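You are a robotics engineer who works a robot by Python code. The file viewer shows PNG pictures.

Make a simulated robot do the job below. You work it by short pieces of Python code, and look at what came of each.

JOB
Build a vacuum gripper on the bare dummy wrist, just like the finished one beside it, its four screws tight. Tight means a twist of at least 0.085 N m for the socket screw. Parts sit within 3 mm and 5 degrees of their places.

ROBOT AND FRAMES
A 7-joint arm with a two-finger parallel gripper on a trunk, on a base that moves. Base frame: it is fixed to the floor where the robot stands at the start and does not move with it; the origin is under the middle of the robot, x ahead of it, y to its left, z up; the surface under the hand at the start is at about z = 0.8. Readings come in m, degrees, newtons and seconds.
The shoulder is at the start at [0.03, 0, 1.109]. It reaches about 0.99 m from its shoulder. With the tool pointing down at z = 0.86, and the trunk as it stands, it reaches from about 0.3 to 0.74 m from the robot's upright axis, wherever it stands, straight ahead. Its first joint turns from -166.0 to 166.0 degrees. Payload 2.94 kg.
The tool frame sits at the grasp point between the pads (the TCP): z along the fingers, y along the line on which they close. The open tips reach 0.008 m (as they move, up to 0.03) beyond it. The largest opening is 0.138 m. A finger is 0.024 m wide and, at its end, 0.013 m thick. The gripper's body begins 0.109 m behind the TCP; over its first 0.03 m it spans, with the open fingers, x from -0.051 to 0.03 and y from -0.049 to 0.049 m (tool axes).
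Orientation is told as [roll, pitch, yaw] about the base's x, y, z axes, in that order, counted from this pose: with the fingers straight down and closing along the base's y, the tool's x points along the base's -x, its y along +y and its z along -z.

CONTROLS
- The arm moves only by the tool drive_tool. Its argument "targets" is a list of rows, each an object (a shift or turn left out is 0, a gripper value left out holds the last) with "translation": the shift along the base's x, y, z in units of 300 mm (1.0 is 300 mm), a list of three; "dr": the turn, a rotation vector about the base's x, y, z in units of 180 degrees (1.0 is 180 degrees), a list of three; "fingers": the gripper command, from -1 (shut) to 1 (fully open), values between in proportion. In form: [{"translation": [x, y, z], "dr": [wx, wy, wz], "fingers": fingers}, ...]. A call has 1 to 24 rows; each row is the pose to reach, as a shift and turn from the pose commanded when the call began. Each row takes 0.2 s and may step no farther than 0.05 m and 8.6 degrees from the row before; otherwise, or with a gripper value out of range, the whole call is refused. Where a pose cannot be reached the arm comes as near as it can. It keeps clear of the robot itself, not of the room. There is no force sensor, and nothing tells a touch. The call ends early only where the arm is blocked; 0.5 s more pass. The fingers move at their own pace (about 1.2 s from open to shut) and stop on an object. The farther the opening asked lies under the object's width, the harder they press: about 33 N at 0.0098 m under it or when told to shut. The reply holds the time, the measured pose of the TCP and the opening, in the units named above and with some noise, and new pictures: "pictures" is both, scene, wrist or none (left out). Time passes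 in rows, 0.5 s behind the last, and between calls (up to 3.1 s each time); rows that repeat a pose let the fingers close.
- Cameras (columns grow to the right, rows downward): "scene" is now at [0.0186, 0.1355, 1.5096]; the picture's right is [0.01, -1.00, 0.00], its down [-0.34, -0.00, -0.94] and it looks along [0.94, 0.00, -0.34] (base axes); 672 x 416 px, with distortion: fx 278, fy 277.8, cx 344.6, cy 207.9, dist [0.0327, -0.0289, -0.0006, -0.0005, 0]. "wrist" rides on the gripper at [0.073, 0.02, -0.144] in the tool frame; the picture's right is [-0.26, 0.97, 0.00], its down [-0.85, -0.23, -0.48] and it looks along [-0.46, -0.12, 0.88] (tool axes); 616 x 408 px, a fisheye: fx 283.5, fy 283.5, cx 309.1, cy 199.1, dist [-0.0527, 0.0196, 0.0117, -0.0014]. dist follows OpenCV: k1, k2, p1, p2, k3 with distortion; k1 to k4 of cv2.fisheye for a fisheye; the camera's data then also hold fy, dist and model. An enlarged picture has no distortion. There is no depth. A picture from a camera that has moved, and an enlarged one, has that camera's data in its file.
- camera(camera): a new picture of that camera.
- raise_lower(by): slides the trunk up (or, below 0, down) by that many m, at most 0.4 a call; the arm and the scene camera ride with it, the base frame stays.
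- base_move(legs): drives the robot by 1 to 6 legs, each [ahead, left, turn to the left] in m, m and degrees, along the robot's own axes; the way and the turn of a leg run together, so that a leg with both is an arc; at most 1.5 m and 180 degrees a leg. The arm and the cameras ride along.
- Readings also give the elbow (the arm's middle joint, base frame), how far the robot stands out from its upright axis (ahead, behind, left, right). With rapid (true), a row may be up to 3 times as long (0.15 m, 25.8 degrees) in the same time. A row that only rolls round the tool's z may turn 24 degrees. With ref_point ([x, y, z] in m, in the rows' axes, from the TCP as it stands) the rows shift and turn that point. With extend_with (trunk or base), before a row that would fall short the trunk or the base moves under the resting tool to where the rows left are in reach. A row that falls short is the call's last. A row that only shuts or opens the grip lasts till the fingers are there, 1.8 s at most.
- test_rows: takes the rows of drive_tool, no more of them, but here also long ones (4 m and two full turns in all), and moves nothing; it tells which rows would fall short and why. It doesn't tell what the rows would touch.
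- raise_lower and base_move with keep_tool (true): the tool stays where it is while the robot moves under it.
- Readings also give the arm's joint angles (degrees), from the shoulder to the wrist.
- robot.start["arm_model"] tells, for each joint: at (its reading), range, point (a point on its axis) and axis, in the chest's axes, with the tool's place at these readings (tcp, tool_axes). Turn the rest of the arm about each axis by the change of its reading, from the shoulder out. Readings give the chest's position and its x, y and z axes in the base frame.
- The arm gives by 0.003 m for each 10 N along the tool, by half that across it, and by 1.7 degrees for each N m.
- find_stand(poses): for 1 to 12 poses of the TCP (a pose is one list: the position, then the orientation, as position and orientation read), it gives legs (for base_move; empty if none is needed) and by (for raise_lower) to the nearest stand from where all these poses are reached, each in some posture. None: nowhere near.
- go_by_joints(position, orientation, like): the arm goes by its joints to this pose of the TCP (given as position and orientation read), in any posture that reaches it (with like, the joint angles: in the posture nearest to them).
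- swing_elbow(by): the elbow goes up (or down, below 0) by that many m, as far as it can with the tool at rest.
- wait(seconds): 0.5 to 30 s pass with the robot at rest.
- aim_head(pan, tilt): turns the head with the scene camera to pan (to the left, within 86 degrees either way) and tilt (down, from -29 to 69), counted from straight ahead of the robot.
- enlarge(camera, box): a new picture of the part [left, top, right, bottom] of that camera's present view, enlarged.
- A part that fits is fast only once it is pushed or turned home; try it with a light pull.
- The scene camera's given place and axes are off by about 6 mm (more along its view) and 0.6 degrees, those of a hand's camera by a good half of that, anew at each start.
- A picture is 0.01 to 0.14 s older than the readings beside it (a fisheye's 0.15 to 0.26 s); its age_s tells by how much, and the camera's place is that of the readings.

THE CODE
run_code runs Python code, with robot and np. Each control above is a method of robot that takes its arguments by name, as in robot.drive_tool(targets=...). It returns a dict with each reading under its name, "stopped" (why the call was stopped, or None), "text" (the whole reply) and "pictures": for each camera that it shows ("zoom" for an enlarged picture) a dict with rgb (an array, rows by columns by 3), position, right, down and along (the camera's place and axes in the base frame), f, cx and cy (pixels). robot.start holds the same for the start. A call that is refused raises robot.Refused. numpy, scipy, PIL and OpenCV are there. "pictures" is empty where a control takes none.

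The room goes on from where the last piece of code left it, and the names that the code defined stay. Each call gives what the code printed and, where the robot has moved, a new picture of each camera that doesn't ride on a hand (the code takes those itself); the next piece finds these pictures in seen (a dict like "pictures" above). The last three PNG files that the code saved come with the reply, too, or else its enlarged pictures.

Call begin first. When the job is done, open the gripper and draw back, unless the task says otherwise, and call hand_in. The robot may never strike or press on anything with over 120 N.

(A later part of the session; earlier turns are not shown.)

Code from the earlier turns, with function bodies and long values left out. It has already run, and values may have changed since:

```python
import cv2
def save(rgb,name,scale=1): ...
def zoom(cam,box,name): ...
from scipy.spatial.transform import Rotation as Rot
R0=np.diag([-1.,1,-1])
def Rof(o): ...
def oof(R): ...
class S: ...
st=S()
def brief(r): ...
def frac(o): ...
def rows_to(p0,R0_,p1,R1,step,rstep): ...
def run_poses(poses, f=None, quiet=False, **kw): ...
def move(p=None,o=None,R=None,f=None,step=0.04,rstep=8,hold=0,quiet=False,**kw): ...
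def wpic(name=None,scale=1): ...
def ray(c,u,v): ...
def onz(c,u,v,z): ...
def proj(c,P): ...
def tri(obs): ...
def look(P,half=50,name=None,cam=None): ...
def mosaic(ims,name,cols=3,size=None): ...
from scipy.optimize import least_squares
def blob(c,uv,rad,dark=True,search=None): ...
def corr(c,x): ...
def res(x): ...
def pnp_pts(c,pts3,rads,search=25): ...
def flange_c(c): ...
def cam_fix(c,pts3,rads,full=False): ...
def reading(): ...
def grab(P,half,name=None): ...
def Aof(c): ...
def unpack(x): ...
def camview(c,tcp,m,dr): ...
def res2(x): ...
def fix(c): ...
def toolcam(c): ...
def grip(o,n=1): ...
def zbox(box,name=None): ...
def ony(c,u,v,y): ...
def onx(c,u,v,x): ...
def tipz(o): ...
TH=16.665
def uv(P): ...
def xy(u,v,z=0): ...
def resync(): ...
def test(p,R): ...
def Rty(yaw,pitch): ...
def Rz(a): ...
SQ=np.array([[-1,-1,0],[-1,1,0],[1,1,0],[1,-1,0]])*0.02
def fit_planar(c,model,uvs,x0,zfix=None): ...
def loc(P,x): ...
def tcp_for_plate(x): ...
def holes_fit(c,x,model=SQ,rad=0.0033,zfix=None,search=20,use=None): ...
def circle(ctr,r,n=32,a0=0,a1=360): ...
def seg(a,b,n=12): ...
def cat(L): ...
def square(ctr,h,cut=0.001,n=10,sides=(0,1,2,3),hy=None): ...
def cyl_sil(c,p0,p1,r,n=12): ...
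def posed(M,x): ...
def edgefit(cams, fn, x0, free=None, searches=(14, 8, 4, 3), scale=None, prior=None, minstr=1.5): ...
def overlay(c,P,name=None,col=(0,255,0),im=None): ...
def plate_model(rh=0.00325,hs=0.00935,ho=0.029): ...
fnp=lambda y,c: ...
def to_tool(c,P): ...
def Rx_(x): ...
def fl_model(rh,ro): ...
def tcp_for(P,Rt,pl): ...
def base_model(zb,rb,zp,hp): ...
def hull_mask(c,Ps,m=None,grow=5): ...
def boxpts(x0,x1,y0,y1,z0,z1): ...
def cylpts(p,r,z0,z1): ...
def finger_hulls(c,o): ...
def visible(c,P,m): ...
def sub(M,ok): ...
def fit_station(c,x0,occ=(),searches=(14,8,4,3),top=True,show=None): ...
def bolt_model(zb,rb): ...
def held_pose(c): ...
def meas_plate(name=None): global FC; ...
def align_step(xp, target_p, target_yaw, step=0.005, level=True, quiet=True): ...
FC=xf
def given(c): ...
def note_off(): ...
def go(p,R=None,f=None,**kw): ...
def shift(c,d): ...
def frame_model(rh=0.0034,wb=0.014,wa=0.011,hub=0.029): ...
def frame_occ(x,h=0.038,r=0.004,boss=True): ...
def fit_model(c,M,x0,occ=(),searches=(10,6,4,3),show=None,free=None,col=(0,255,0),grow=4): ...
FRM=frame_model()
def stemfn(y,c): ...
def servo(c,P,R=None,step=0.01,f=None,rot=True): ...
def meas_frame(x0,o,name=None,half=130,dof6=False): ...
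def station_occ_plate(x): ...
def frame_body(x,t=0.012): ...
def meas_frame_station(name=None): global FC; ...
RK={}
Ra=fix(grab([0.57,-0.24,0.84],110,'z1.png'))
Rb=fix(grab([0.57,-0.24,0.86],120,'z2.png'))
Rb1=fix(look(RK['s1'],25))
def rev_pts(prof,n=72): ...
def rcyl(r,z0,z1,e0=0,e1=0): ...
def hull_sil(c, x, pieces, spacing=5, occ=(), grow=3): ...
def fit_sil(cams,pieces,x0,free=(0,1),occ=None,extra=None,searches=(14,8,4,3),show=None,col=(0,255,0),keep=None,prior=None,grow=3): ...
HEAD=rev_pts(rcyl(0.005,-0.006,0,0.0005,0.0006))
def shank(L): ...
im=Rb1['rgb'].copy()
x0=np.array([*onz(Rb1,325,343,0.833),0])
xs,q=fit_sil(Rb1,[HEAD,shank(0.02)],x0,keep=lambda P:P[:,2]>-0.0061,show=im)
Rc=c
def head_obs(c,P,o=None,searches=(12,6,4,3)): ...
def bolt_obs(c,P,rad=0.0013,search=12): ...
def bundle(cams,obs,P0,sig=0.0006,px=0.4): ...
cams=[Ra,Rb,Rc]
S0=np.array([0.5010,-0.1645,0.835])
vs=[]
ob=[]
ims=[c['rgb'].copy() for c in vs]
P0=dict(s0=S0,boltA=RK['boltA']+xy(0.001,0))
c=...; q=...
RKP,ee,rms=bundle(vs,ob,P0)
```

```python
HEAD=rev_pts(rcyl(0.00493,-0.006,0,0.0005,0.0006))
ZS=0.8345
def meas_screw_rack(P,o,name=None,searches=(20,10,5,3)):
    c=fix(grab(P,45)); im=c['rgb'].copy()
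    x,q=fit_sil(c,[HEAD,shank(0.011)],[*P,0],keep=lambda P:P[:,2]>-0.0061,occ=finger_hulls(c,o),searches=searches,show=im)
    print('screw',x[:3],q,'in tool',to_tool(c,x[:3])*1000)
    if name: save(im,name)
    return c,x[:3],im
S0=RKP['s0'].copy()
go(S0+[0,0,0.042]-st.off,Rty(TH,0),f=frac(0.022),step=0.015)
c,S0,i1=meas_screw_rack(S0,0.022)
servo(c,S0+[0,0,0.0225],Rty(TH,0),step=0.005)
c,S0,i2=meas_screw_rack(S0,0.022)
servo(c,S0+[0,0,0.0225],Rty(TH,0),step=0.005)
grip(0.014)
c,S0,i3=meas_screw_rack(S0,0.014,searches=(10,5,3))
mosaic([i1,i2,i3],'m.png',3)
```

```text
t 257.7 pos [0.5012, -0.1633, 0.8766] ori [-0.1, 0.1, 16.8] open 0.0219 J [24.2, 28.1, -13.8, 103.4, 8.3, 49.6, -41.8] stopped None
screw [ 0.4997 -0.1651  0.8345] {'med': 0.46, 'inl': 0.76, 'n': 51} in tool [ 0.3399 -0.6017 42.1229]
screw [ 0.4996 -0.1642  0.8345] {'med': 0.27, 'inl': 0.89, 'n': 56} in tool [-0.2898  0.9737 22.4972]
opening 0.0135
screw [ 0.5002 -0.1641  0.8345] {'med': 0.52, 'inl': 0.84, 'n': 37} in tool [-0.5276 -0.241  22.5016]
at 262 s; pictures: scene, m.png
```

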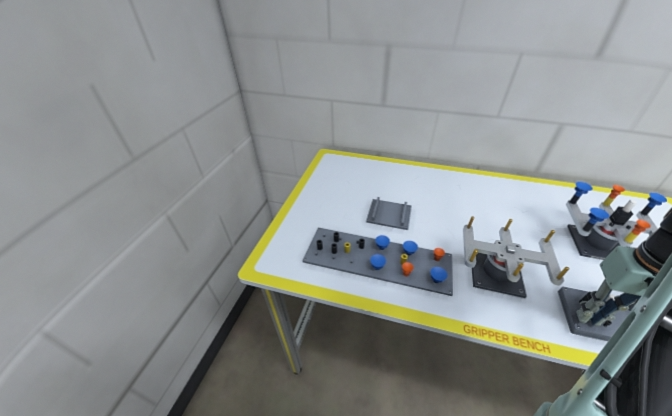

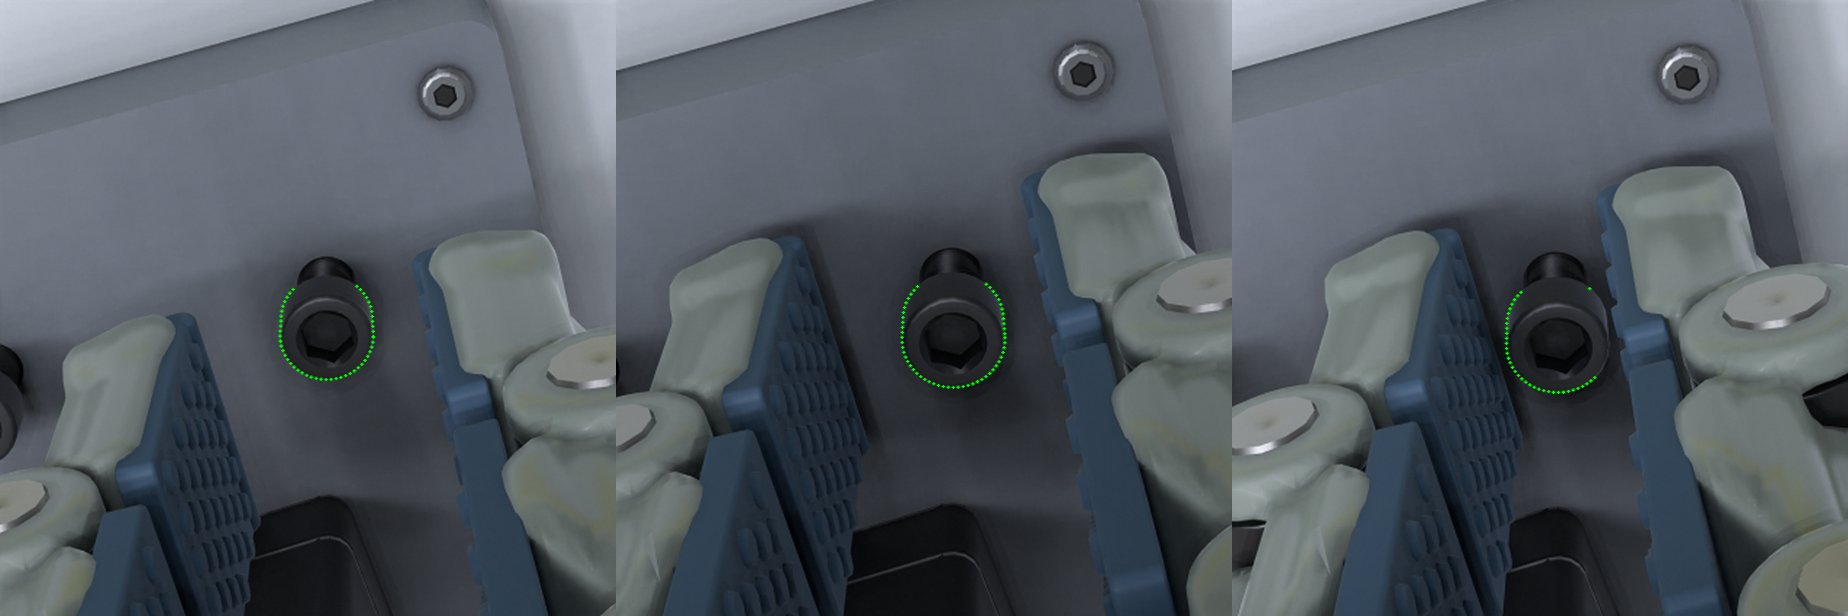

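```python
grip(0.003)
c,S0,i1=meas_screw_rack(S0,0.010,searches=(8,5,3))
hp=to_tool(c,S0)
move(st.p+[0,0,0.012],step=0.003,quiet=True); i2=fix(grab(S0+[0,0,0.008],45))
move(st.p+[0,0,0.05],step=0.008,quiet=True)
go(st.p+xy(-0.055,0.04,0.0)); i3=fix(grab(st.p+[0,0,-0.035],40))
mosaic([i1,i2,i3],'m.png',3); save(i3['rgb'],'z1.png')
```

```text
opening 0.01
screw [ 0.5003 -0.164   0.8345] {'med': 0.36, 'inl': 1.0, 'n': 11} in tool [-0.6487 -0.2403 22.5022]
t 268.5 pos [0.4372, -0.1406, 0.9184] ori [0.5, -0.3, 16.8] open 0.01 J [22.8, 15.2, -14.4, 115.0, 5.6, 50.4, -40.2] stopped None
at 269 s; pictures: scene, m.png, z1.png
```

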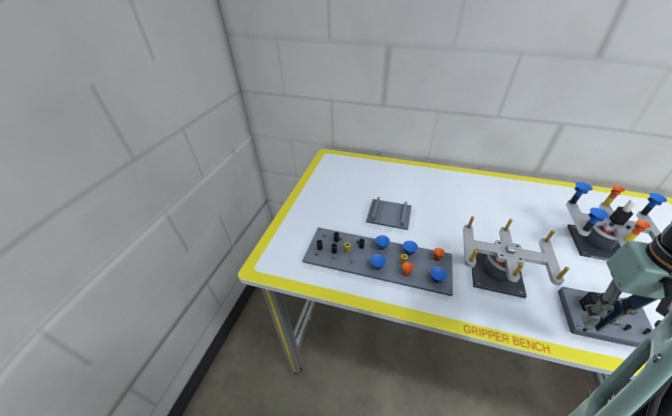

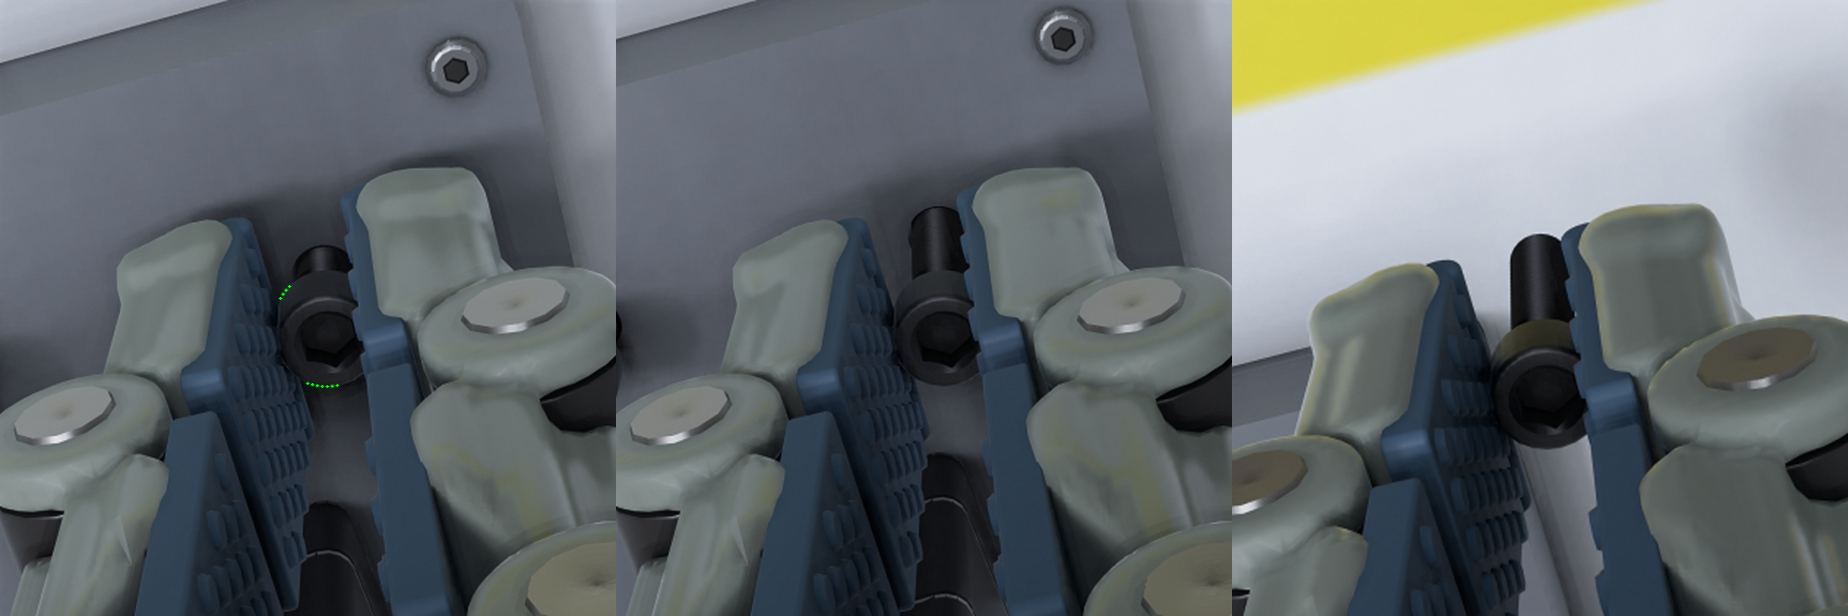

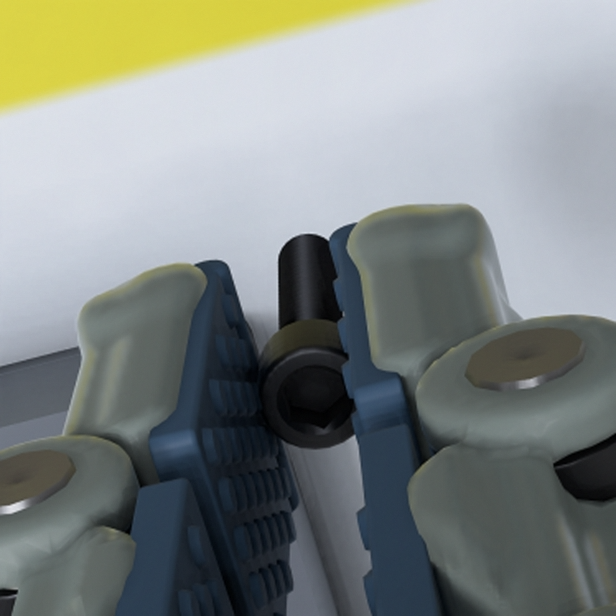

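```python
Rpick=c['Rtrue'].copy()
def held_from(c_,P,yaw=0): return dict(p=to_tool(c_,P),R=c_['Rtrue'].T@Rz(yaw))
held=held_from(c,S0)
cc=i3
for L in (0.022,0.024,0.025,0.026,0.028,0.030):
    im=cc['rgb'].copy()
    x,q=fit_sil(cc,[HEAD,shank(L)],held_pose(cc),free=(0,1,4,5),occ=finger_hulls(cc,0.0098),searches=(14,8,4,3),show=im,grow=1)
    tip=x[:3]+Rx_(x)@[0,0,-0.006-L]
    print(L,'head',to_tool(cc,x[:3])*1000,'tip',to_tool(cc,tip)*1000,'tilt',x[4:]-held_pose(cc)[4:],q)
    if L==0.026: save(im,'z1.png')
```

```text
0.022 head [-0.8156 -0.0702 22.5042] tip [ 1.0161 -0.0019 50.4442] tilt [-0.3984  3.5085] {'med': 0.13, 'inl': 1.0, 'n': 40}
0.024 head [-0.7024 -0.0698 22.5039] tip [ 0.2006 -0.24   52.4898] tilt [-0.2621  1.4343] {'med': 0.02, 'inl': 1.0, 'n': 39}
0.025 head [-0.6517 -0.0635 22.5038] tip [-0.1978 -0.3646 53.499 ] tilt [-0.2296  0.5194] {'med': 0.06, 'inl': 1.0, 'n': 40}
0.026 head [-0.6156 -0.0729 22.5036] tip [-0.5902 -0.4705 54.5011] tilt [-0.1506 -0.2854] {'med': 0.11, 'inl': 1.0, 'n': 40}
0.028 head [-0.5332 -0.0731 22.5033] tip [-1.3613 -0.6927 56.4875] tilt [-0.0558 -1.7612] {'med': 0.05, 'inl': 1.0, 'n': 40}
0.03 head [-0.4694 -0.0786 22.503 ] tip [-2.12   -0.9117 58.4555] tilt [ 0.0272 -3.0228] {'med': 0.04, 'inl': 1.0, 'n': 40}
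at 269 s; pictures: z1.png
```

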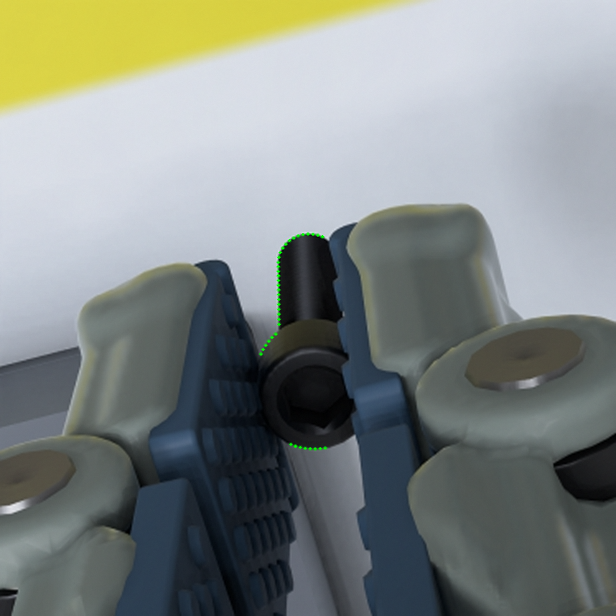

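```python
def sceneloc(P,half=20,name=None):
    c=robot.camera(camera='scene')['pictures']['scene']; u,v=proj(c,P)[0]
    z=robot.enlarge(camera='scene',box=[int(u-half*672/416),int(v-half),int(u+half*672/416),int(v+half)])['pictures']['zoom']
    if name: save(z['rgb'],name)
    return z
go([0.43,-0.10,1.08],step=0.03)
INS=np.array([0.42,0.10,1.20])
print(test(INS,Rty(90,0)))
robot.aim_head(pan=-5,tilt=35)
go(INS,Rty(88,0),step=0.03)
sA=sceneloc(INS-[0,0,0.035],30,'z1.png'); cA=fix(grab(INS,40))
```

```text
t 271.1 pos [0.4294, -0.1017, 1.082] ori [0.5, -0.3, 16.8] open 0.01 J [18.0, 2.6, -12.7, 101.7, 1.2, 75.9, -31.0] stopped None
every row is in reach
t 275.1 pos [0.4195, 0.0996, 1.2002] ori [0.1, 0.1, 87.8] open 0.01 J [2.7, 2.5, 2.4, 82.2, -0.1, 95.5, -71.5] stopped None
at 276 s; pictures: scene, z1.png
```

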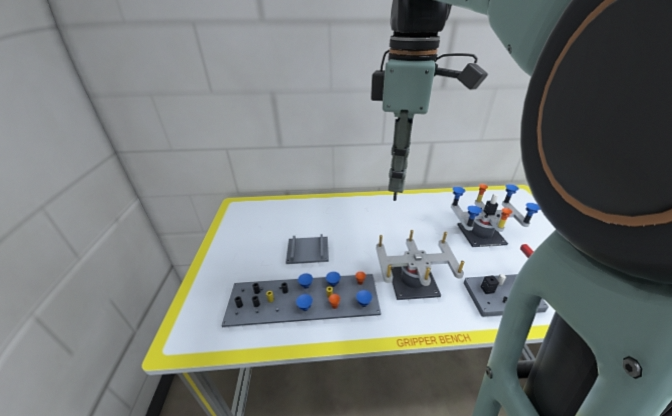

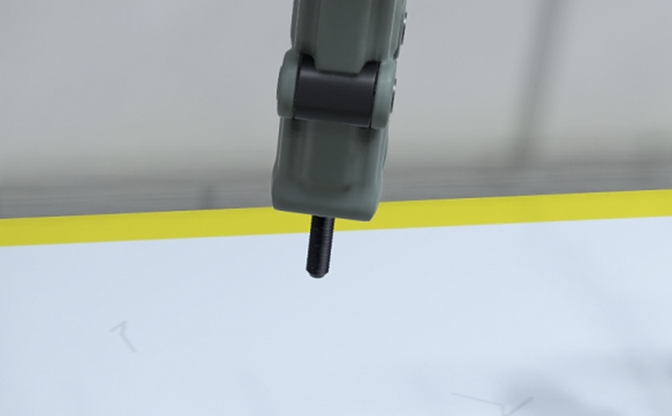

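```python
# tilt in this view: fit the shank's sides, free position across the view and tilt
xh=held_pose(cA); print(proj(sA,[xh[:3],xh[:3]+Rx_(xh)@[0,0,-0.032]]))
o,d=ray(sA,317.5,274); tip0=xh[:3]+Rx_(xh)@[0,0,-0.032]; q_=o+d*((tip0-o)@d)
sA2=shift(sA,tip0-q_); print('scene cam shift',(tip0-q_)*1000)
def fn(y,c):
    x=xh.copy(); x[:3]+=Rz(88)@np.array([y[0],0,0]); a=Rot.from_rotvec(Rz(88)@np.array([0,np.radians(y[1]),0])).as_matrix()@Rx_(xh)
    return cyl_sil(c,x[:3]+a@[0,0,-0.0155],x[:3]+a@[0,0,-0.030],y[2],30)
print(edgefit(sA2,fn,[0,0,0.003],scale=[.001,1,.001],searches=(4,3,2)))
go(INS,Rty(-2,0))
sB=sceneloc(INS-[0,0,0.035],25,'z1.png'); cB=fix(grab(INS,40))
```

```text
[[343.628  164.845 ]
 [330.7966 270.7831]]
scene cam shift [ 0.649  -3.3289  1.0393]
(array([0.0003, 0.1862, 0.0029]), {'med': 0.0, 'inl': 1.0})
t 279.0 pos [0.4196, 0.0985, 1.2016] ori [-0.1, 0.2, -2.0] open 0.01 J [0.9, 2.2, 0.5, 82.6, 0.0, 95.3, 18.4] stopped None
at 280 s; pictures: scene, z1.png
```

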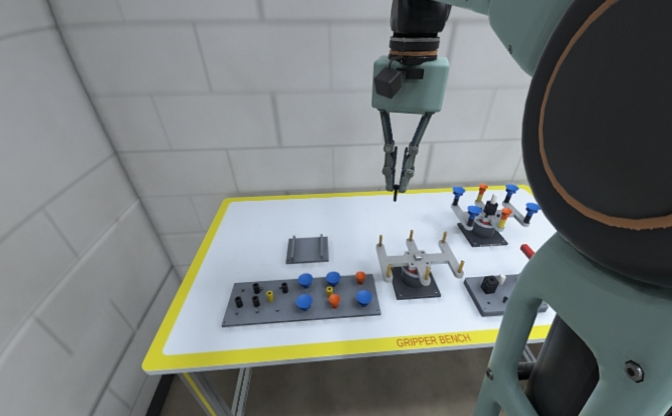

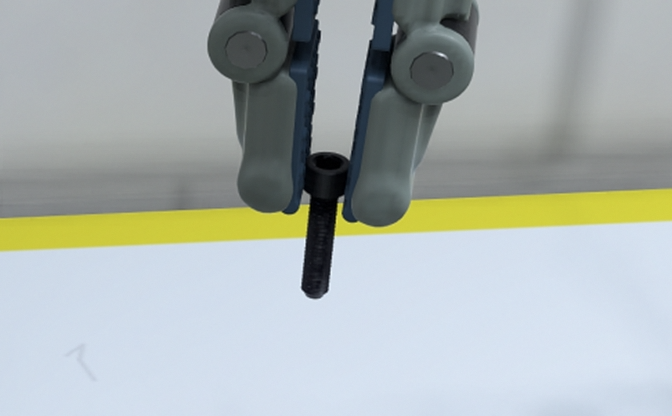

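```python
xh=held_pose(cB); o,d=ray(sB,328,162); q_=o+d*((xh[:3]-o)@d); sB2=shift(sB,xh[:3]-q_); print((xh[:3]-q_)*1000)
big=cv2.resize(sB['rgb'][130:320,260:390],None,fx=5,fy=5,interpolation=cv2.INTER_CUBIC)
big=(255*(big/255.)**0.6).astype(np.uint8)
for dd,rr in [(0,0.0045),(0.006,0.005),(0.030,0.003),(0.031,0.0022),(0.032,0.0022)]:
    for u,v in proj(sB2,circle(xh[:3]-[0,0,dd],rr,40)[0]): cv2.circle(big,(int((u-260+0.5)*5),int((v-130+0.5)*5)),1,(0,255,0) if dd!=0.032 else (255,0,0),-1)
for s in (1,-1):
    P=cB['tcp_est']+cB['Rtrue']@np.array([0.012,s*0.005,tipz(0.01)]); u,v=proj(sB2,P)[0]; cv2.circle(big,(int((u-260+0.5)*5),int((v-130+0.5)*5)),3,(255,255,0),-1)
save(big,'z1.png')
```

```text
[ 0.8031 -4.3984  1.4484]
at 280 s; pictures: z1.png
```

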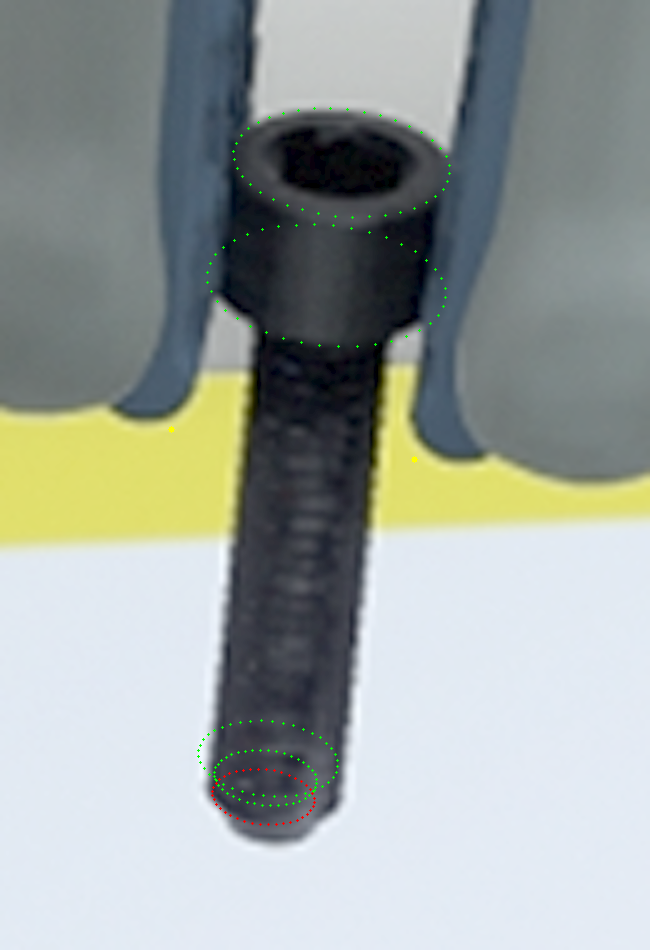

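```python
SHANK=rev_pts([(0.00297,-0.006),(0.00297,-0.0318),(0.002,-0.033)])
XF=FC.copy(); XF[2]=0.869+0.022; XF[3]=16.6
screws_in=[]
def frame_extra_occ(x):
    return [x[:3]+cylpts(SQ[i],0.005,0,0.012)@Rx_(x).T for i in screws_in]+extra_occ(x)
def extra_occ(x): return []
def fit_frame_now(c,o,occ=(),im=None,searches=(10,6,4,3)):
    global XF
    x,q=fit_model(c,FRM,XF,frame_occ(XF)+frame_extra_occ(XF)+finger_hulls(c,o)+list(occ),show=im,searches=searches)
    XF=x; return x,q
def meas_screw_hole(k,fit_screw=True,show=True):
    c=fix(grab(st.p+st.R@held['p']-[0,0,0.03],110)); xh=held_pose(c); im=c['rgb'].copy()
    W=[xh[:3]+p@Rx_(xh).T for p in (HEAD,SHANK)]
    x,q=fit_frame_now(c,0.010,W,im)
    c2=fix(look(xh[:3]-[0,0,0.02],35)); im2=c2['rgb'].copy(); q2=None
    if fit_screw:
        x0=xh.copy()
        xh,q2=fit_sil(c2,[HEAD,SHANK],xh,free=(0,1,4,5),occ=finger_hulls(c2,0.0098),searches=(6,4,3),grow=1,prior=lambda y:np.array([(y[4]-x0[4])*0.5,(y[5]-x0[5])*0.5]))
        held['p']=to_tool(c2,xh[:3]); held['R']=c2['Rtrue'].T@Rx_(xh)
    overlay(c2,posed(hull_sil(c2,xh,[HEAD,SHANK],occ=finger_hulls(c2,0.0098)),xh)[0],im=im2,col=(255,255,0))
    hole=x[:3]+Rz(x[3])@SQ[k]; overlay(c2,circle(hole,0.0034,30)[0],im=im2)
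    tip=xh[:3]+Rx_(xh)@[0,0,-0.033]
    print('frame z %.4f'%x[2],q,'screw',q2,'tip-hole',(tip-hole)*1000,'tilt',xh[4:])
    return xh,tip,hole,im,im2
def screw_to(xh,tip,target,step=0.004):
    # level the screw and put its tip at target
    align_step(xh,np.array(target)+[0,0,0.033],xh[3],step=step)
YAWK={0:TH+45,1:TH-45,2:TH+45,3:TH-45}
k=2
c2=cB; xh,q2=fit_sil(c2,[HEAD,SHANK],held_pose(c2),free=(0,1,4,5),occ=finger_hulls(c2,0.0098),grow=1); print(xh,q2)
held['p']=to_tool(c2,xh[:3]); held['R']=c2['Rtrue'].T@Rx_(xh); print(held)
hole=XF[:3]+Rz(XF[3])@SQ[k]
robot.aim_head(pan=-10,tilt=48)
go(hole+[0,0,0.13],Rty(YAWK[k],0),step=0.03)
go(hole+[0,0,0.0555+0.012]-st.off,step=0.015)
xh,tip,hole,im,im2=meas_screw_hole(k,False)
screw_to(xh,tip,hole+[0,0,0.004])
xh,tip,hole,im,im2=meas_screw_hole(k,False)
mosaic([im,im2],'m.png',2)
```

```text
[  0.42     0.0992   1.1786 -18.5594  -0.8304  -0.3536] {'med': 0.2, 'inl': 0.95, 'n': 41}
{'p': array([-0.0005, -0.0001,  0.0225]), 'R': array([[-0.9579, -0.287 ,  0.0043],
       [-0.2869,  0.9578,  0.0144],
       [-0.0082,  0.0126, -0.9999]])}
t 283.3 pos [0.562, 0.0461, 1.0224] ori [0.1, 0.2, 61.3] open 0.01 J [12.2, 24.1, 2.3, 82.8, -1.0, 73.2, -54.3] stopped None
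t 285.1 pos [0.56, 0.0457, 0.9592] ori [0.1, 0.2, 61.3] open 0.01 J [12.1, 26.9, 2.3, 89.2, -1.2, 64.0, -54.0] stopped None
frame z 0.8898 {'med': 0.02, 'inl': 0.96, 'n': 159} screw None tip-hole [-0.1136 -0.153  13.2229] tilt [-0.7873 -0.2634]
frame z 0.8904 {'med': 0.01, 'inl': 0.93, 'n': 151} screw None tip-hole [ 0.4052 -0.6886  3.4361] tilt [ 0.0548 -0.183 ]
at 287 s; pictures: scene, m.png
```

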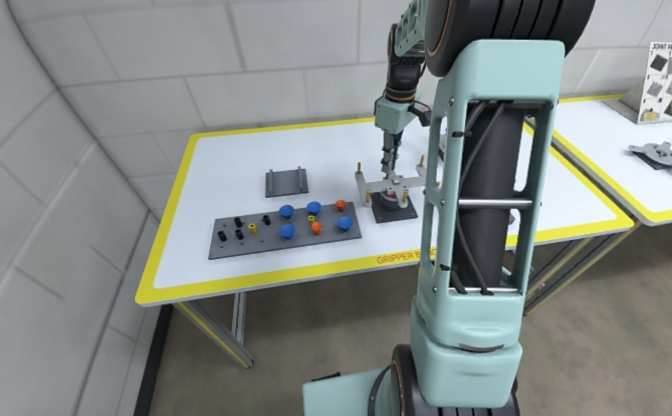

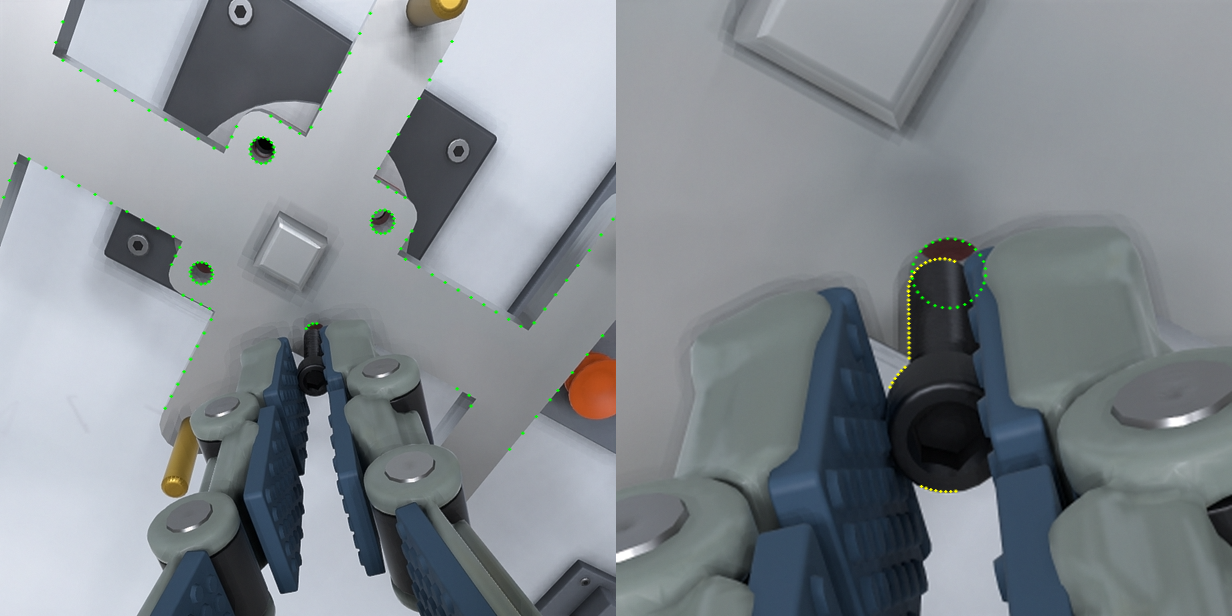

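```python
def center_screw(k,xh,tip,hole,h=0.0015,tol=0.0003,n=6):
    for i in range(n):
        e=tip-hole
        if np.linalg.norm(e[:2])<tol and e[2]<h+0.001: break
        d=np.array([-e[0],-e[1],h-e[2]]); 
        if abs(d[2])<0.0007: d[2]=0
        move(st.p+d*[0.8,0.8,1],step=0.003,quiet=True)
        xh,tip,hole,im,im2=meas_screw_hole(k,False)
    return xh,tip,hole
def feed_screw(k,xh,tip,hole,depth):
    z0=hole[2]; im=im2=None
    for dz in (0.003,0.003,0.005,0.005,0.005,0.005):
        e=tip-hole; dz=min(dz,depth+e[2])
        if dz<0.0004: break
        move(st.p+[-e[0]*0.5,-e[1]*0.5,-dz],step=0.0015,quiet=True)
        xh,tip,hole,im,im2=meas_screw_hole(k,False)
        if hole[2]<z0-0.0018: print('resistance'); return xh,tip,hole,im,im2,False
    return xh,tip,hole,im,im2,True
xh,tip,hole=center_screw(k,xh,tip,hole)
xh,tip,hole,im,im2,ok=feed_screw(k,xh,tip,hole,0.021)
mosaic([im,im2],'m.png',2)
```

```text
frame z 0.8899 {'med': 0.03, 'inl': 0.96, 'n': 145} screw None tip-hole [ 0.4907 -0.7221  2.0148] tilt [-0.0101 -0.2459]
frame z 0.8898 {'med': 0.02, 'inl': 0.98, 'n': 145} screw None tip-hole [-0.6397  0.1886  2.0998] tilt [-0.0855 -0.2822]
frame z 0.8910 {'med': 0.02, 'inl': 0.95, 'n': 148} screw None tip-hole [0.3741 0.2494 0.9012] tilt [-0.0287 -0.2522]
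frame z 0.8908 {'med': 0.04, 'inl': 0.97, 'n': 144} screw None tip-hole [-0.5093 -0.9154  1.0422] tilt [-0.0709 -0.2679]
frame z 0.8910 {'med': 0.12, 'inl': 0.96, 'n': 145} screw None tip-hole [0.3117 0.2189 0.8995] tilt [-0.0627 -0.2547]
frame z 0.8909 {'med': 0.02, 'inl': 0.98, 'n': 143} screw None tip-hole [0.3167 0.1887 0.9699] tilt [-0.0617 -0.317 ]
frame z 0.8907 {'med': 0.02, 'inl': 0.97, 'n': 143} screw None tip-hole [ 0.0669  0.0628 -1.8201] tilt [-0.0471 -0.296 ]
frame z 0.8907 {'med': 0.0, 'inl': 0.98, 'n': 141} screw None tip-hole [-0.8583 -0.0602 -4.8491] tilt [ 0.0295 -0.2536]
frame z 0.8907 {'med': 0.04, 'inl': 0.96, 'n': 138} screw None tip-hole [ 0.1135 -0.0526 -9.7709] tilt [-0.0261 -0.2543]
frame z 0.8906 {'med': 0.02, 'inl': 0.97, 'n': 135} screw None tip-hole [ -0.6774   0.5816 -14.7009] tilt [-0.0121 -0.2378]
frame z 0.8906 {'med': 0.01, 'inl': 0.96, 'n': 133} screw None tip-hole [  0.3907   0.625  -19.7682] tilt [ 0.06   -0.2424]
frame z 0.8904 {'med': 0.05, 'inl': 0.97, 'n': 133} screw None tip-hole [  0.3801   0.0943 -20.7274] tilt [-0.0391 -0.3697]
at 301 s; pictures: scene, m.png
```

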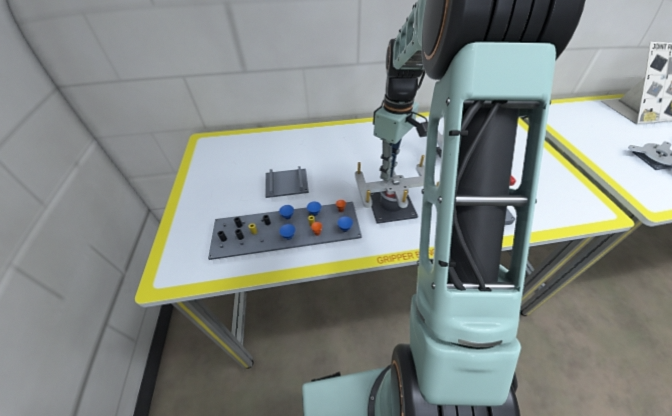

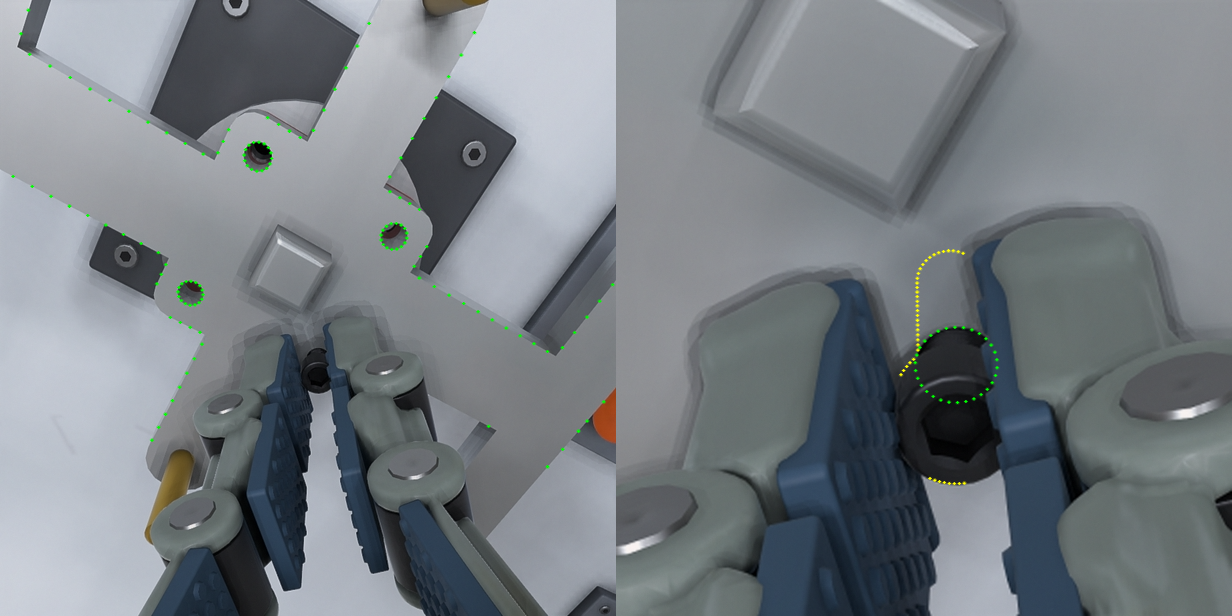

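```python
for i in range(2):
    move(st.p+[0,0,-0.0015],step=0.0015,quiet=True)
    xh,tip,hole,im,im2=meas_screw_hole(k,False)
grip(0.02)
screws_in.append(k)
move(st.p+[0,0,0.03],step=0.006,quiet=True)
c=fix(grab(hole,110)); XF,q=fit_frame_now(c,0.02); hole=XF[:3]+Rz(XF[3])@SQ[k]
c2=fix(look(hole+[0,0,0.008],30)); im=c2['rgb'].copy()
x,q=fit_sil(c2,[HEAD,shank(0.005)],[*(hole+[0,0,0.0105]),0],free=(2,),keep=lambda P:P[:,2]>-0.0061,occ=finger_hulls(c2,0.02),show=im); print((x[:3]-hole)*1000,q)
save(im,'z1.png')
```

```text
frame z 0.8902 {'med': 0.03, 'inl': 0.96, 'n': 134} screw None tip-hole [  0.1648   0.3825 -22.0297] tilt [ 0.0474 -0.4086]
frame z 0.8887 {'med': 0.04, 'inl': 0.97, 'n': 133} screw None tip-hole [  0.2036   0.3887 -22.0647] tilt [-0.0105 -0.4623]
opening 0.0197
[ 0.     0.    11.489] {'med': 1.16, 'inl': 0.49, 'n': 65}
at 306 s; pictures: scene, z1.png
```

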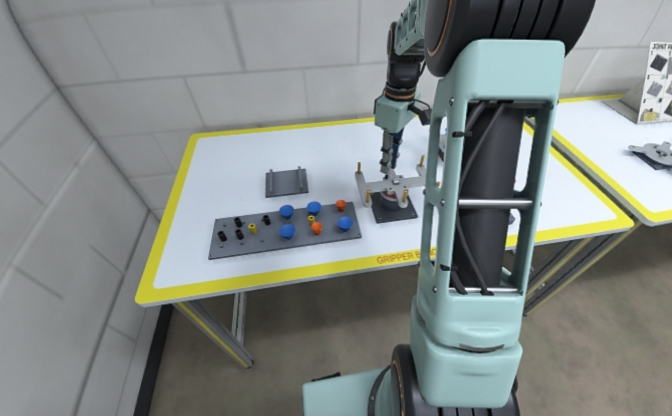

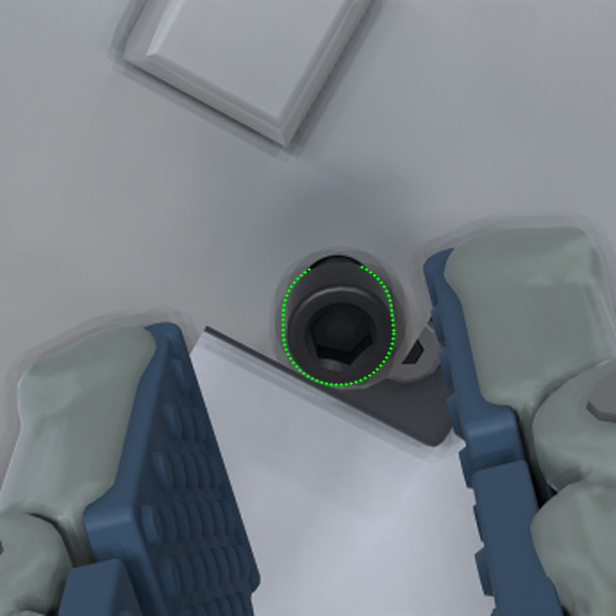

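```python
def up(z=1.0,step=0.02):
    if st.p[2]<z: move([st.p[0],st.p[1],z],step=step,quiet=True)
def pick_screw(P,xoff=0.0):
    global held
    up(1.0); P=np.array(P,float); P[2]=ZS; ofs=xy(-xoff,0)
    go(P+ofs+[0,0,0.17],Rty(TH,0),f=frac(0.022),step=0.03)
    go(P+ofs+[0,0,0.06]-st.off,step=0.025)
    c,P,i0=meas_screw_rack(P,0.022,searches=(24,12,5,3))
    servo(c,P+ofs+[0,0,0.036],Rty(TH,0),step=0.008)
    c,P,i1=meas_screw_rack(P,0.022)
    servo(c,P+ofs+[0,0,0.0225],Rty(TH,0),step=0.005)
    for i in range(4):
        c,P,i2=meas_screw_rack(P,0.022)
        t=to_tool(c,P)
        if abs(t[1]+0.0001)<0.0005 and abs(t[0]+xoff)<0.0015: break
        servo(c,P+ofs+[0,0,0.0225],step=0.005)
    grip(0.014); grip(0.003)
    if not 0.009<st.last['opening']<0.011: raise RuntimeError('bad grip')
    held=held_from(c,P); held['p'][1]=-0.0001
    move(st.p+[0,0,0.022],step=0.004,quiet=True)
    move(st.p+[0,0,0.15],step=0.02,quiet=True)
    go(xy(0.385,-0.25,1.02))
    c2=fix(grab(st.p-[0,0,0.035],38)); im=c2['rgb'].copy(); x0=held_pose(c2)
    xh,q2=fit_sil(c2,[HEAD,SHANK],x0,free=(0,1,4,5),occ=finger_hulls(c2,0.0098),grow=1,show=im); print('held',to_tool(c2,xh[:3])*1000,'tilt change',xh[4:]-x0[4:],q2)
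    held['p']=to_tool(c2,xh[:3]); held['R']=c2['Rtrue'].T@Rx_(xh)
    return i2,im
def over_hole(k):
    hole=XF[:3]+Rz(XF[3])@SQ[k]; hole[2]=0.8905; XF[2]=0.8905
    go(hole+[0,0,0.13],Rty(YAWK[k],0),step=0.03)
    go(hole+[0,0,0.0555+0.012]-st.off,step=0.015)
    xh,tip,hole,im,im2=meas_screw_hole(k,False)
    screw_to(xh,tip,hole+[0,0,0.003])
    xh,tip,hole,im,im2=meas_screw_hole(k,False)
    return xh,tip,hole,im,im2
SR=[RKP['s0']+xy(0.0004*i,-0.04*i) for i in range(4)]
a,b=pick_screw(SR[1])
k=0
xh,tip,hole,im,im2=over_hole(k)
mosaic([a,b,im,im2],'m.png',2)
```

```text
t 309.9 pos [0.5105, -0.2025, 1.0064] ori [-0.1, 0.1, 16.5] open 0.0217 J [28.8, 22.5, -13.5, 88.3, 5.3, 69.7, -42.9] stopped None
t 311.8 pos [0.5098, -0.2045, 0.8937] ori [-0.1, 0.1, 16.5] open 0.0217 J [29.7, 29.5, -12.2, 97.3, 7.2, 53.9, -44.5] stopped None
screw [ 0.5111 -0.2021  0.8345] {'med': 0.72, 'inl': 0.57, 'n': 47} in tool [ 0.1278  0.926  59.9323]
screw [ 0.5105 -0.2028  0.8345] {'med': 0.32, 'inl': 0.52, 'n': 52} in tool [ 0.7269 -0.6952 35.9977]
screw [ 0.5096 -0.2034  0.8345] {'med': 0.86, 'inl': 0.49, 'n': 57} in tool [ 0.9361 -0.2497 22.5027]
opening 0.0138
opening 0.01
t 322.9 pos [0.4379, -0.1313, 1.0238] ori [-0.1, 0.2, 16.4] open 0.01 J [22.9, 7.4, -11.4, 105.7, 1.4, 67.2, -34.6] stopped None
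held [-0.3529 -0.0464 22.4984] tilt change [-0.7689 15.1535] {'med': 0.63, 'inl': 0.32, 'n': 69}
t 325.6 pos [0.5357, -0.0026, 1.0224] ori [-0.1, 0.2, 61.3] open 0.01 J [15.5, 19.3, -0.2, 89.9, -0.2, 70.6, -60.2] stopped None
t 327.5 pos [0.5351, -0.0029, 0.9578] ori [-0.1, 0.2, 61.2] open 0.01 J [15.6, 22.4, -0.1, 96.4, -0.2, 61.0, -60.1] stopped None
frame z 0.8918 {'med': 0.08, 'inl': 0.91, 'n': 85} screw None tip-hole [-5.8541 -6.1291 11.8622] tilt [-0.9131 15.2349]
frame z 0.8906 {'med': 0.01, 'inl': 0.91, 'n': 104} screw None tip-hole [-0.3493  0.3613  4.2059] tilt [ 0.2865 -0.0139]
at 329 s; pictures: scene, m.png
```

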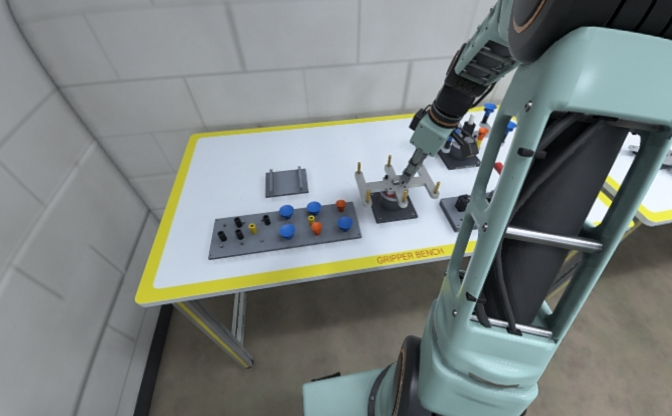

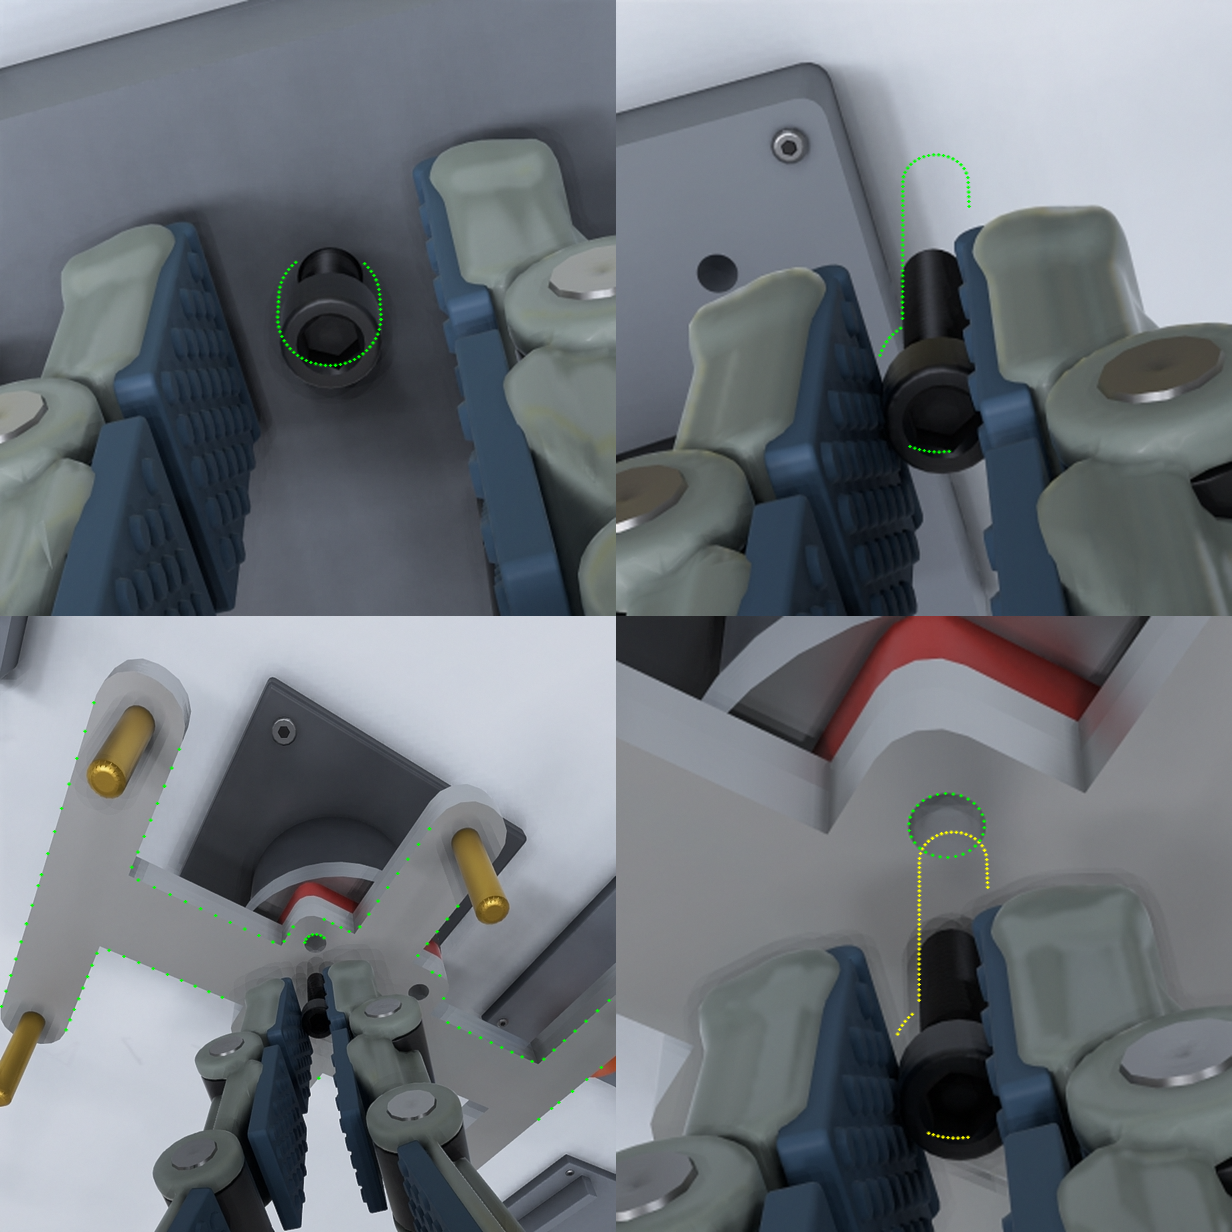

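```python
move(st.p+[0,0,0.025],step=0.008,quiet=True)
go(st.p+[0,0,0.02],Rty(YAWK[k],0))
def coarse(c,M,x0,rng=30,cap=6.0):
    im=cv2.GaussianBlur(np.sqrt(c['rgb'].astype(np.float32))*16,(0,0),1.5)
    gx=cv2.Sobel(im,cv2.CV_32F,1,0)/8; gy=cv2.Sobel(im,cv2.CV_32F,0,1)/8
    P,T=posed(M,x0); q=proj(c,P); t=proj(c,P+T*1e-4)-q; t/=np.linalg.norm(t,axis=1)[:,None]+1e-12
    pad=rng+2; gx=np.pad(gx,((pad,pad),(pad,pad),(0,0))); gy=np.pad(gy,((pad,pad),(pad,pad),(0,0)))
    sc=np.zeros((2*rng+1,2*rng+1)); h,w=im.shape[:2]
    for (u,v),(tx,ty) in zip(np.round(q).astype(int),t):
        if not(0<=u<w and 0<=v<h): continue
        a=gx[v+pad-rng:v+pad+rng+1,u+pad-rng:u+pad+rng+1]; b=gy[v+pad-rng:v+pad+rng+1,u+pad-rng:u+pad+rng+1]
        gn=np.linalg.norm(-ty*a+tx*b,axis=2); gt=np.linalg.norm(tx*a+ty*b,axis=2)
        sc+=cap*np.tanh(np.maximum(gn-gt,0)/cap)
    j,i=np.unravel_index(np.argmax(sc),sc.shape); ctr=P.mean(0); u,v=proj(c,ctr)[0]
    x=np.array(x0,float); x[:3]+=onz(c,u+i-rng,v+j-rng,ctr[2])-ctr
    return x
def fit_part(c,pieces,x0,free=(0,1),occ=(),rng=30,keep=None,extra=None,show=None,grow=3,prior=None,col=(0,255,0),searches=(5,3)):
    M=hull_sil(c,x0,pieces,occ=occ,grow=grow)
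    if keep is not None: M=sub(M,keep(M[0]))
    if extra is not None: M=cat([M,sub(extra,visible(c,posed(extra,x0)[0],hull_mask(c,list(occ),grow=grow)))])
    x=coarse(c,M,x0,rng) if rng else np.array(x0,float)
    return fit_sil(c,pieces,x,free=free,occ=list(occ),extra=extra,searches=searches,keep=keep,show=show,grow=grow,prior=prior,col=col)
def meas_screw_rack(P,o,name=None,searches=None):
    c=fix(grab(P,45)); im=c['rgb'].copy()
    x,q=fit_part(c,[HEAD,shank(0.0095)],[*P,0],occ=finger_hulls(c,o),rng=35,show=im)
    print('screw',x[:3],q,'in tool',to_tool(c,x[:3])*1000)
    if name: save(im,name)
    if q['inl']<0.6: save(im,'bad.png'); raise RuntimeError('poor fit')
    return c,x[:3],im
def fit_held_screw():
    c2=fix(grab(st.p+st.R@held['p']-[0,0,0.012],38)); im=c2['rgb'].copy(); x0=held_pose(c2)
    xh,q2=fit_part(c2,[HEAD,SHANK],x0,free=(0,1,4,5),occ=finger_hulls(c2,0.0098),grow=1,show=im,rng=25,prior=lambda y:(y[4:6]-x0[4:6])*0.3)
    print('held',to_tool(c2,xh[:3])*1000,'tilt change',xh[4:]-x0[4:],q2)
    if q2['inl']<0.8 or max(abs(xh[4:]-x0[4:]))>3: save(im,'bad.png'); raise RuntimeError('poor fit')
    held['p']=to_tool(c2,xh[:3]); held['R']=c2['Rtrue'].T@Rx_(xh); return im
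held=dict(p=np.array([-0.001,-0.0001,0.0225]),R=R0.copy())
im=fit_held_screw(); save(im,'z1.png')
```

```text
t 331.9 pos [0.5326, -0.0054, 0.9929] ori [0.0, 0.1, 61.5] open 0.01 J [17.2, 20.1, 1.2, 93.3, -0.5, 66.7, -60.7] stopped None
held [-1.4745 -0.0604 22.5004] tilt change [-1.0565 -0.6811] {'med': 0.05, 'inl': 1.0, 'n': 41}
at 332 s; pictures: scene, z1.png
```

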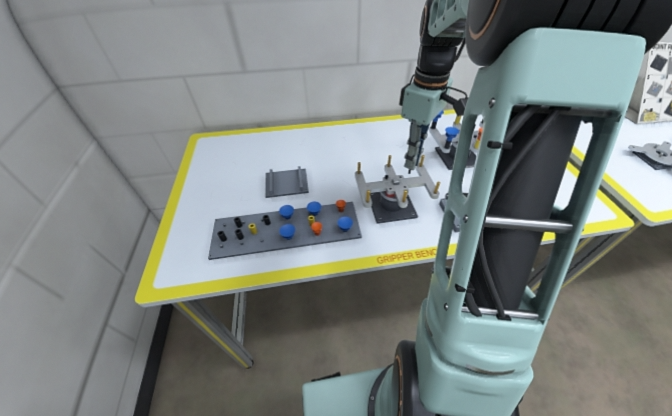

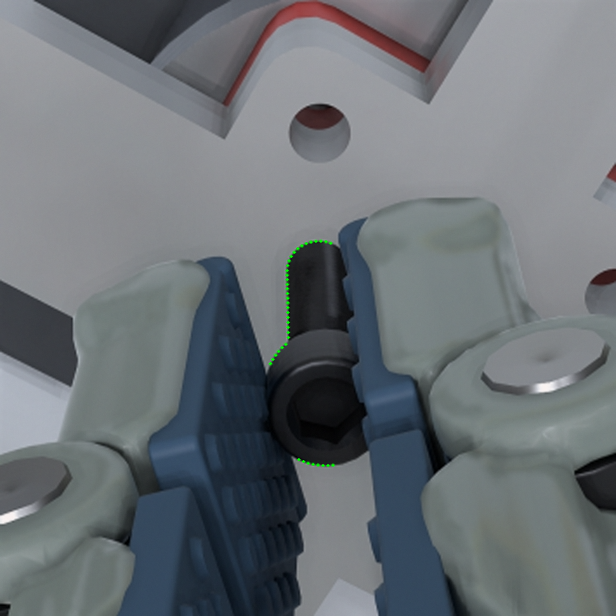

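```python
def insert_screw(k):
    hole=XF[:3]+Rz(XF[3])@SQ[k]; hole[2]=0.8905; XF[2]=0.8905
    if st.p[2]>1.0: go(hole+[0,0,0.13],Rty(YAWK[k],0),step=0.03)
    go(hole+[0,0,0.0555+0.012]-st.off,step=0.015)
    xh,tip,hole,im,im2=meas_screw_hole(k,False)
    assert np.linalg.norm((tip-hole)[:2])<0.004
    move(st.p+hole+[0,0,0.003]-tip,step=0.004,quiet=True)
    xh,tip,hole,im,im2=meas_screw_hole(k,False)
    xh,tip,hole=center_screw(k,xh,tip,hole,tol=0.0005)
    xh,tip,hole,im,im2,ok=feed_screw(k,xh,tip,hole,0.0215)
    if not ok: mosaic([im,im2],'bad.png',2); raise RuntimeError('resistance')
    move(st.p+[0,0,-0.0018],step=0.0015,quiet=True)
    xh,tip,hole,im,im2=meas_screw_hole(k,False)
    assert (tip-hole)[2]<-0.021
    grip(0.02); screws_in.append(k)
    move(st.p+[0,0,0.03],step=0.006,quiet=True)
    return im2,fix(grab(hole,60))
a,b=insert_screw(0)
mosaic([a,b],'m.png',2)
```

```text
t 333.9 pos [0.5349, -0.0026, 0.9587] ori [0.0, 0.1, 61.5] open 0.01 J [16.8, 22.6, 1.3, 95.8, -0.6, 61.7, -60.2] stopped None
frame z 0.8903 {'med': 0.09, 'inl': 0.9, 'n': 91} screw None tip-hole [ 1.6772  1.2986 12.29  ] tilt [-0.8767 -0.6158]
frame z 0.8900 {'med': 0.08, 'inl': 0.96, 'n': 73} screw None tip-hole [-0.3276  0.1968  3.3045] tilt [-0.9185 -0.5243]
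frame z 0.8901 {'med': 0.07, 'inl': 0.92, 'n': 71} screw None tip-hole [-0.3116  0.2239  1.3813] tilt [-0.986  -0.4848]
frame z 0.8901 {'med': 0.07, 'inl': 0.91, 'n': 67} screw None tip-hole [ 0.4812  0.345  -1.5677] tilt [-0.9589 -0.4739]
frame z 0.8907 {'med': 0.08, 'inl': 0.92, 'n': 65} screw None tip-hole [ 0.6815  0.3535 -5.1912] tilt [-1.044  -0.6298]
frame z 0.8905 {'med': 0.09, 'inl': 0.92, 'n': 61} screw None tip-hole [ -0.5764   0.2945 -10.0323] tilt [-0.9805 -0.4264]
frame z 0.8876 {'med': 0.06, 'inl': 0.91, 'n': 57} screw None tip-hole [ -0.0879  -0.6472 -12.1192] tilt [-1.0059 -0.5523]
resistance
Traceback (most recent call last):
  File "code61", line 19, in <module>
    a,b=insert_screw(0)
        ~~~~~~~~~~~~^^^
  File "code61", line 12, in insert_screw
    if not ok: mosaic([im,im2],'bad.png',2); raise RuntimeError('resistance')
                                             ^^^^^^^^^^^^^^^^^^^^^^^^^^^^^^^^
RuntimeError: resistance
at 343 s; pictures: scene, bad.png
```

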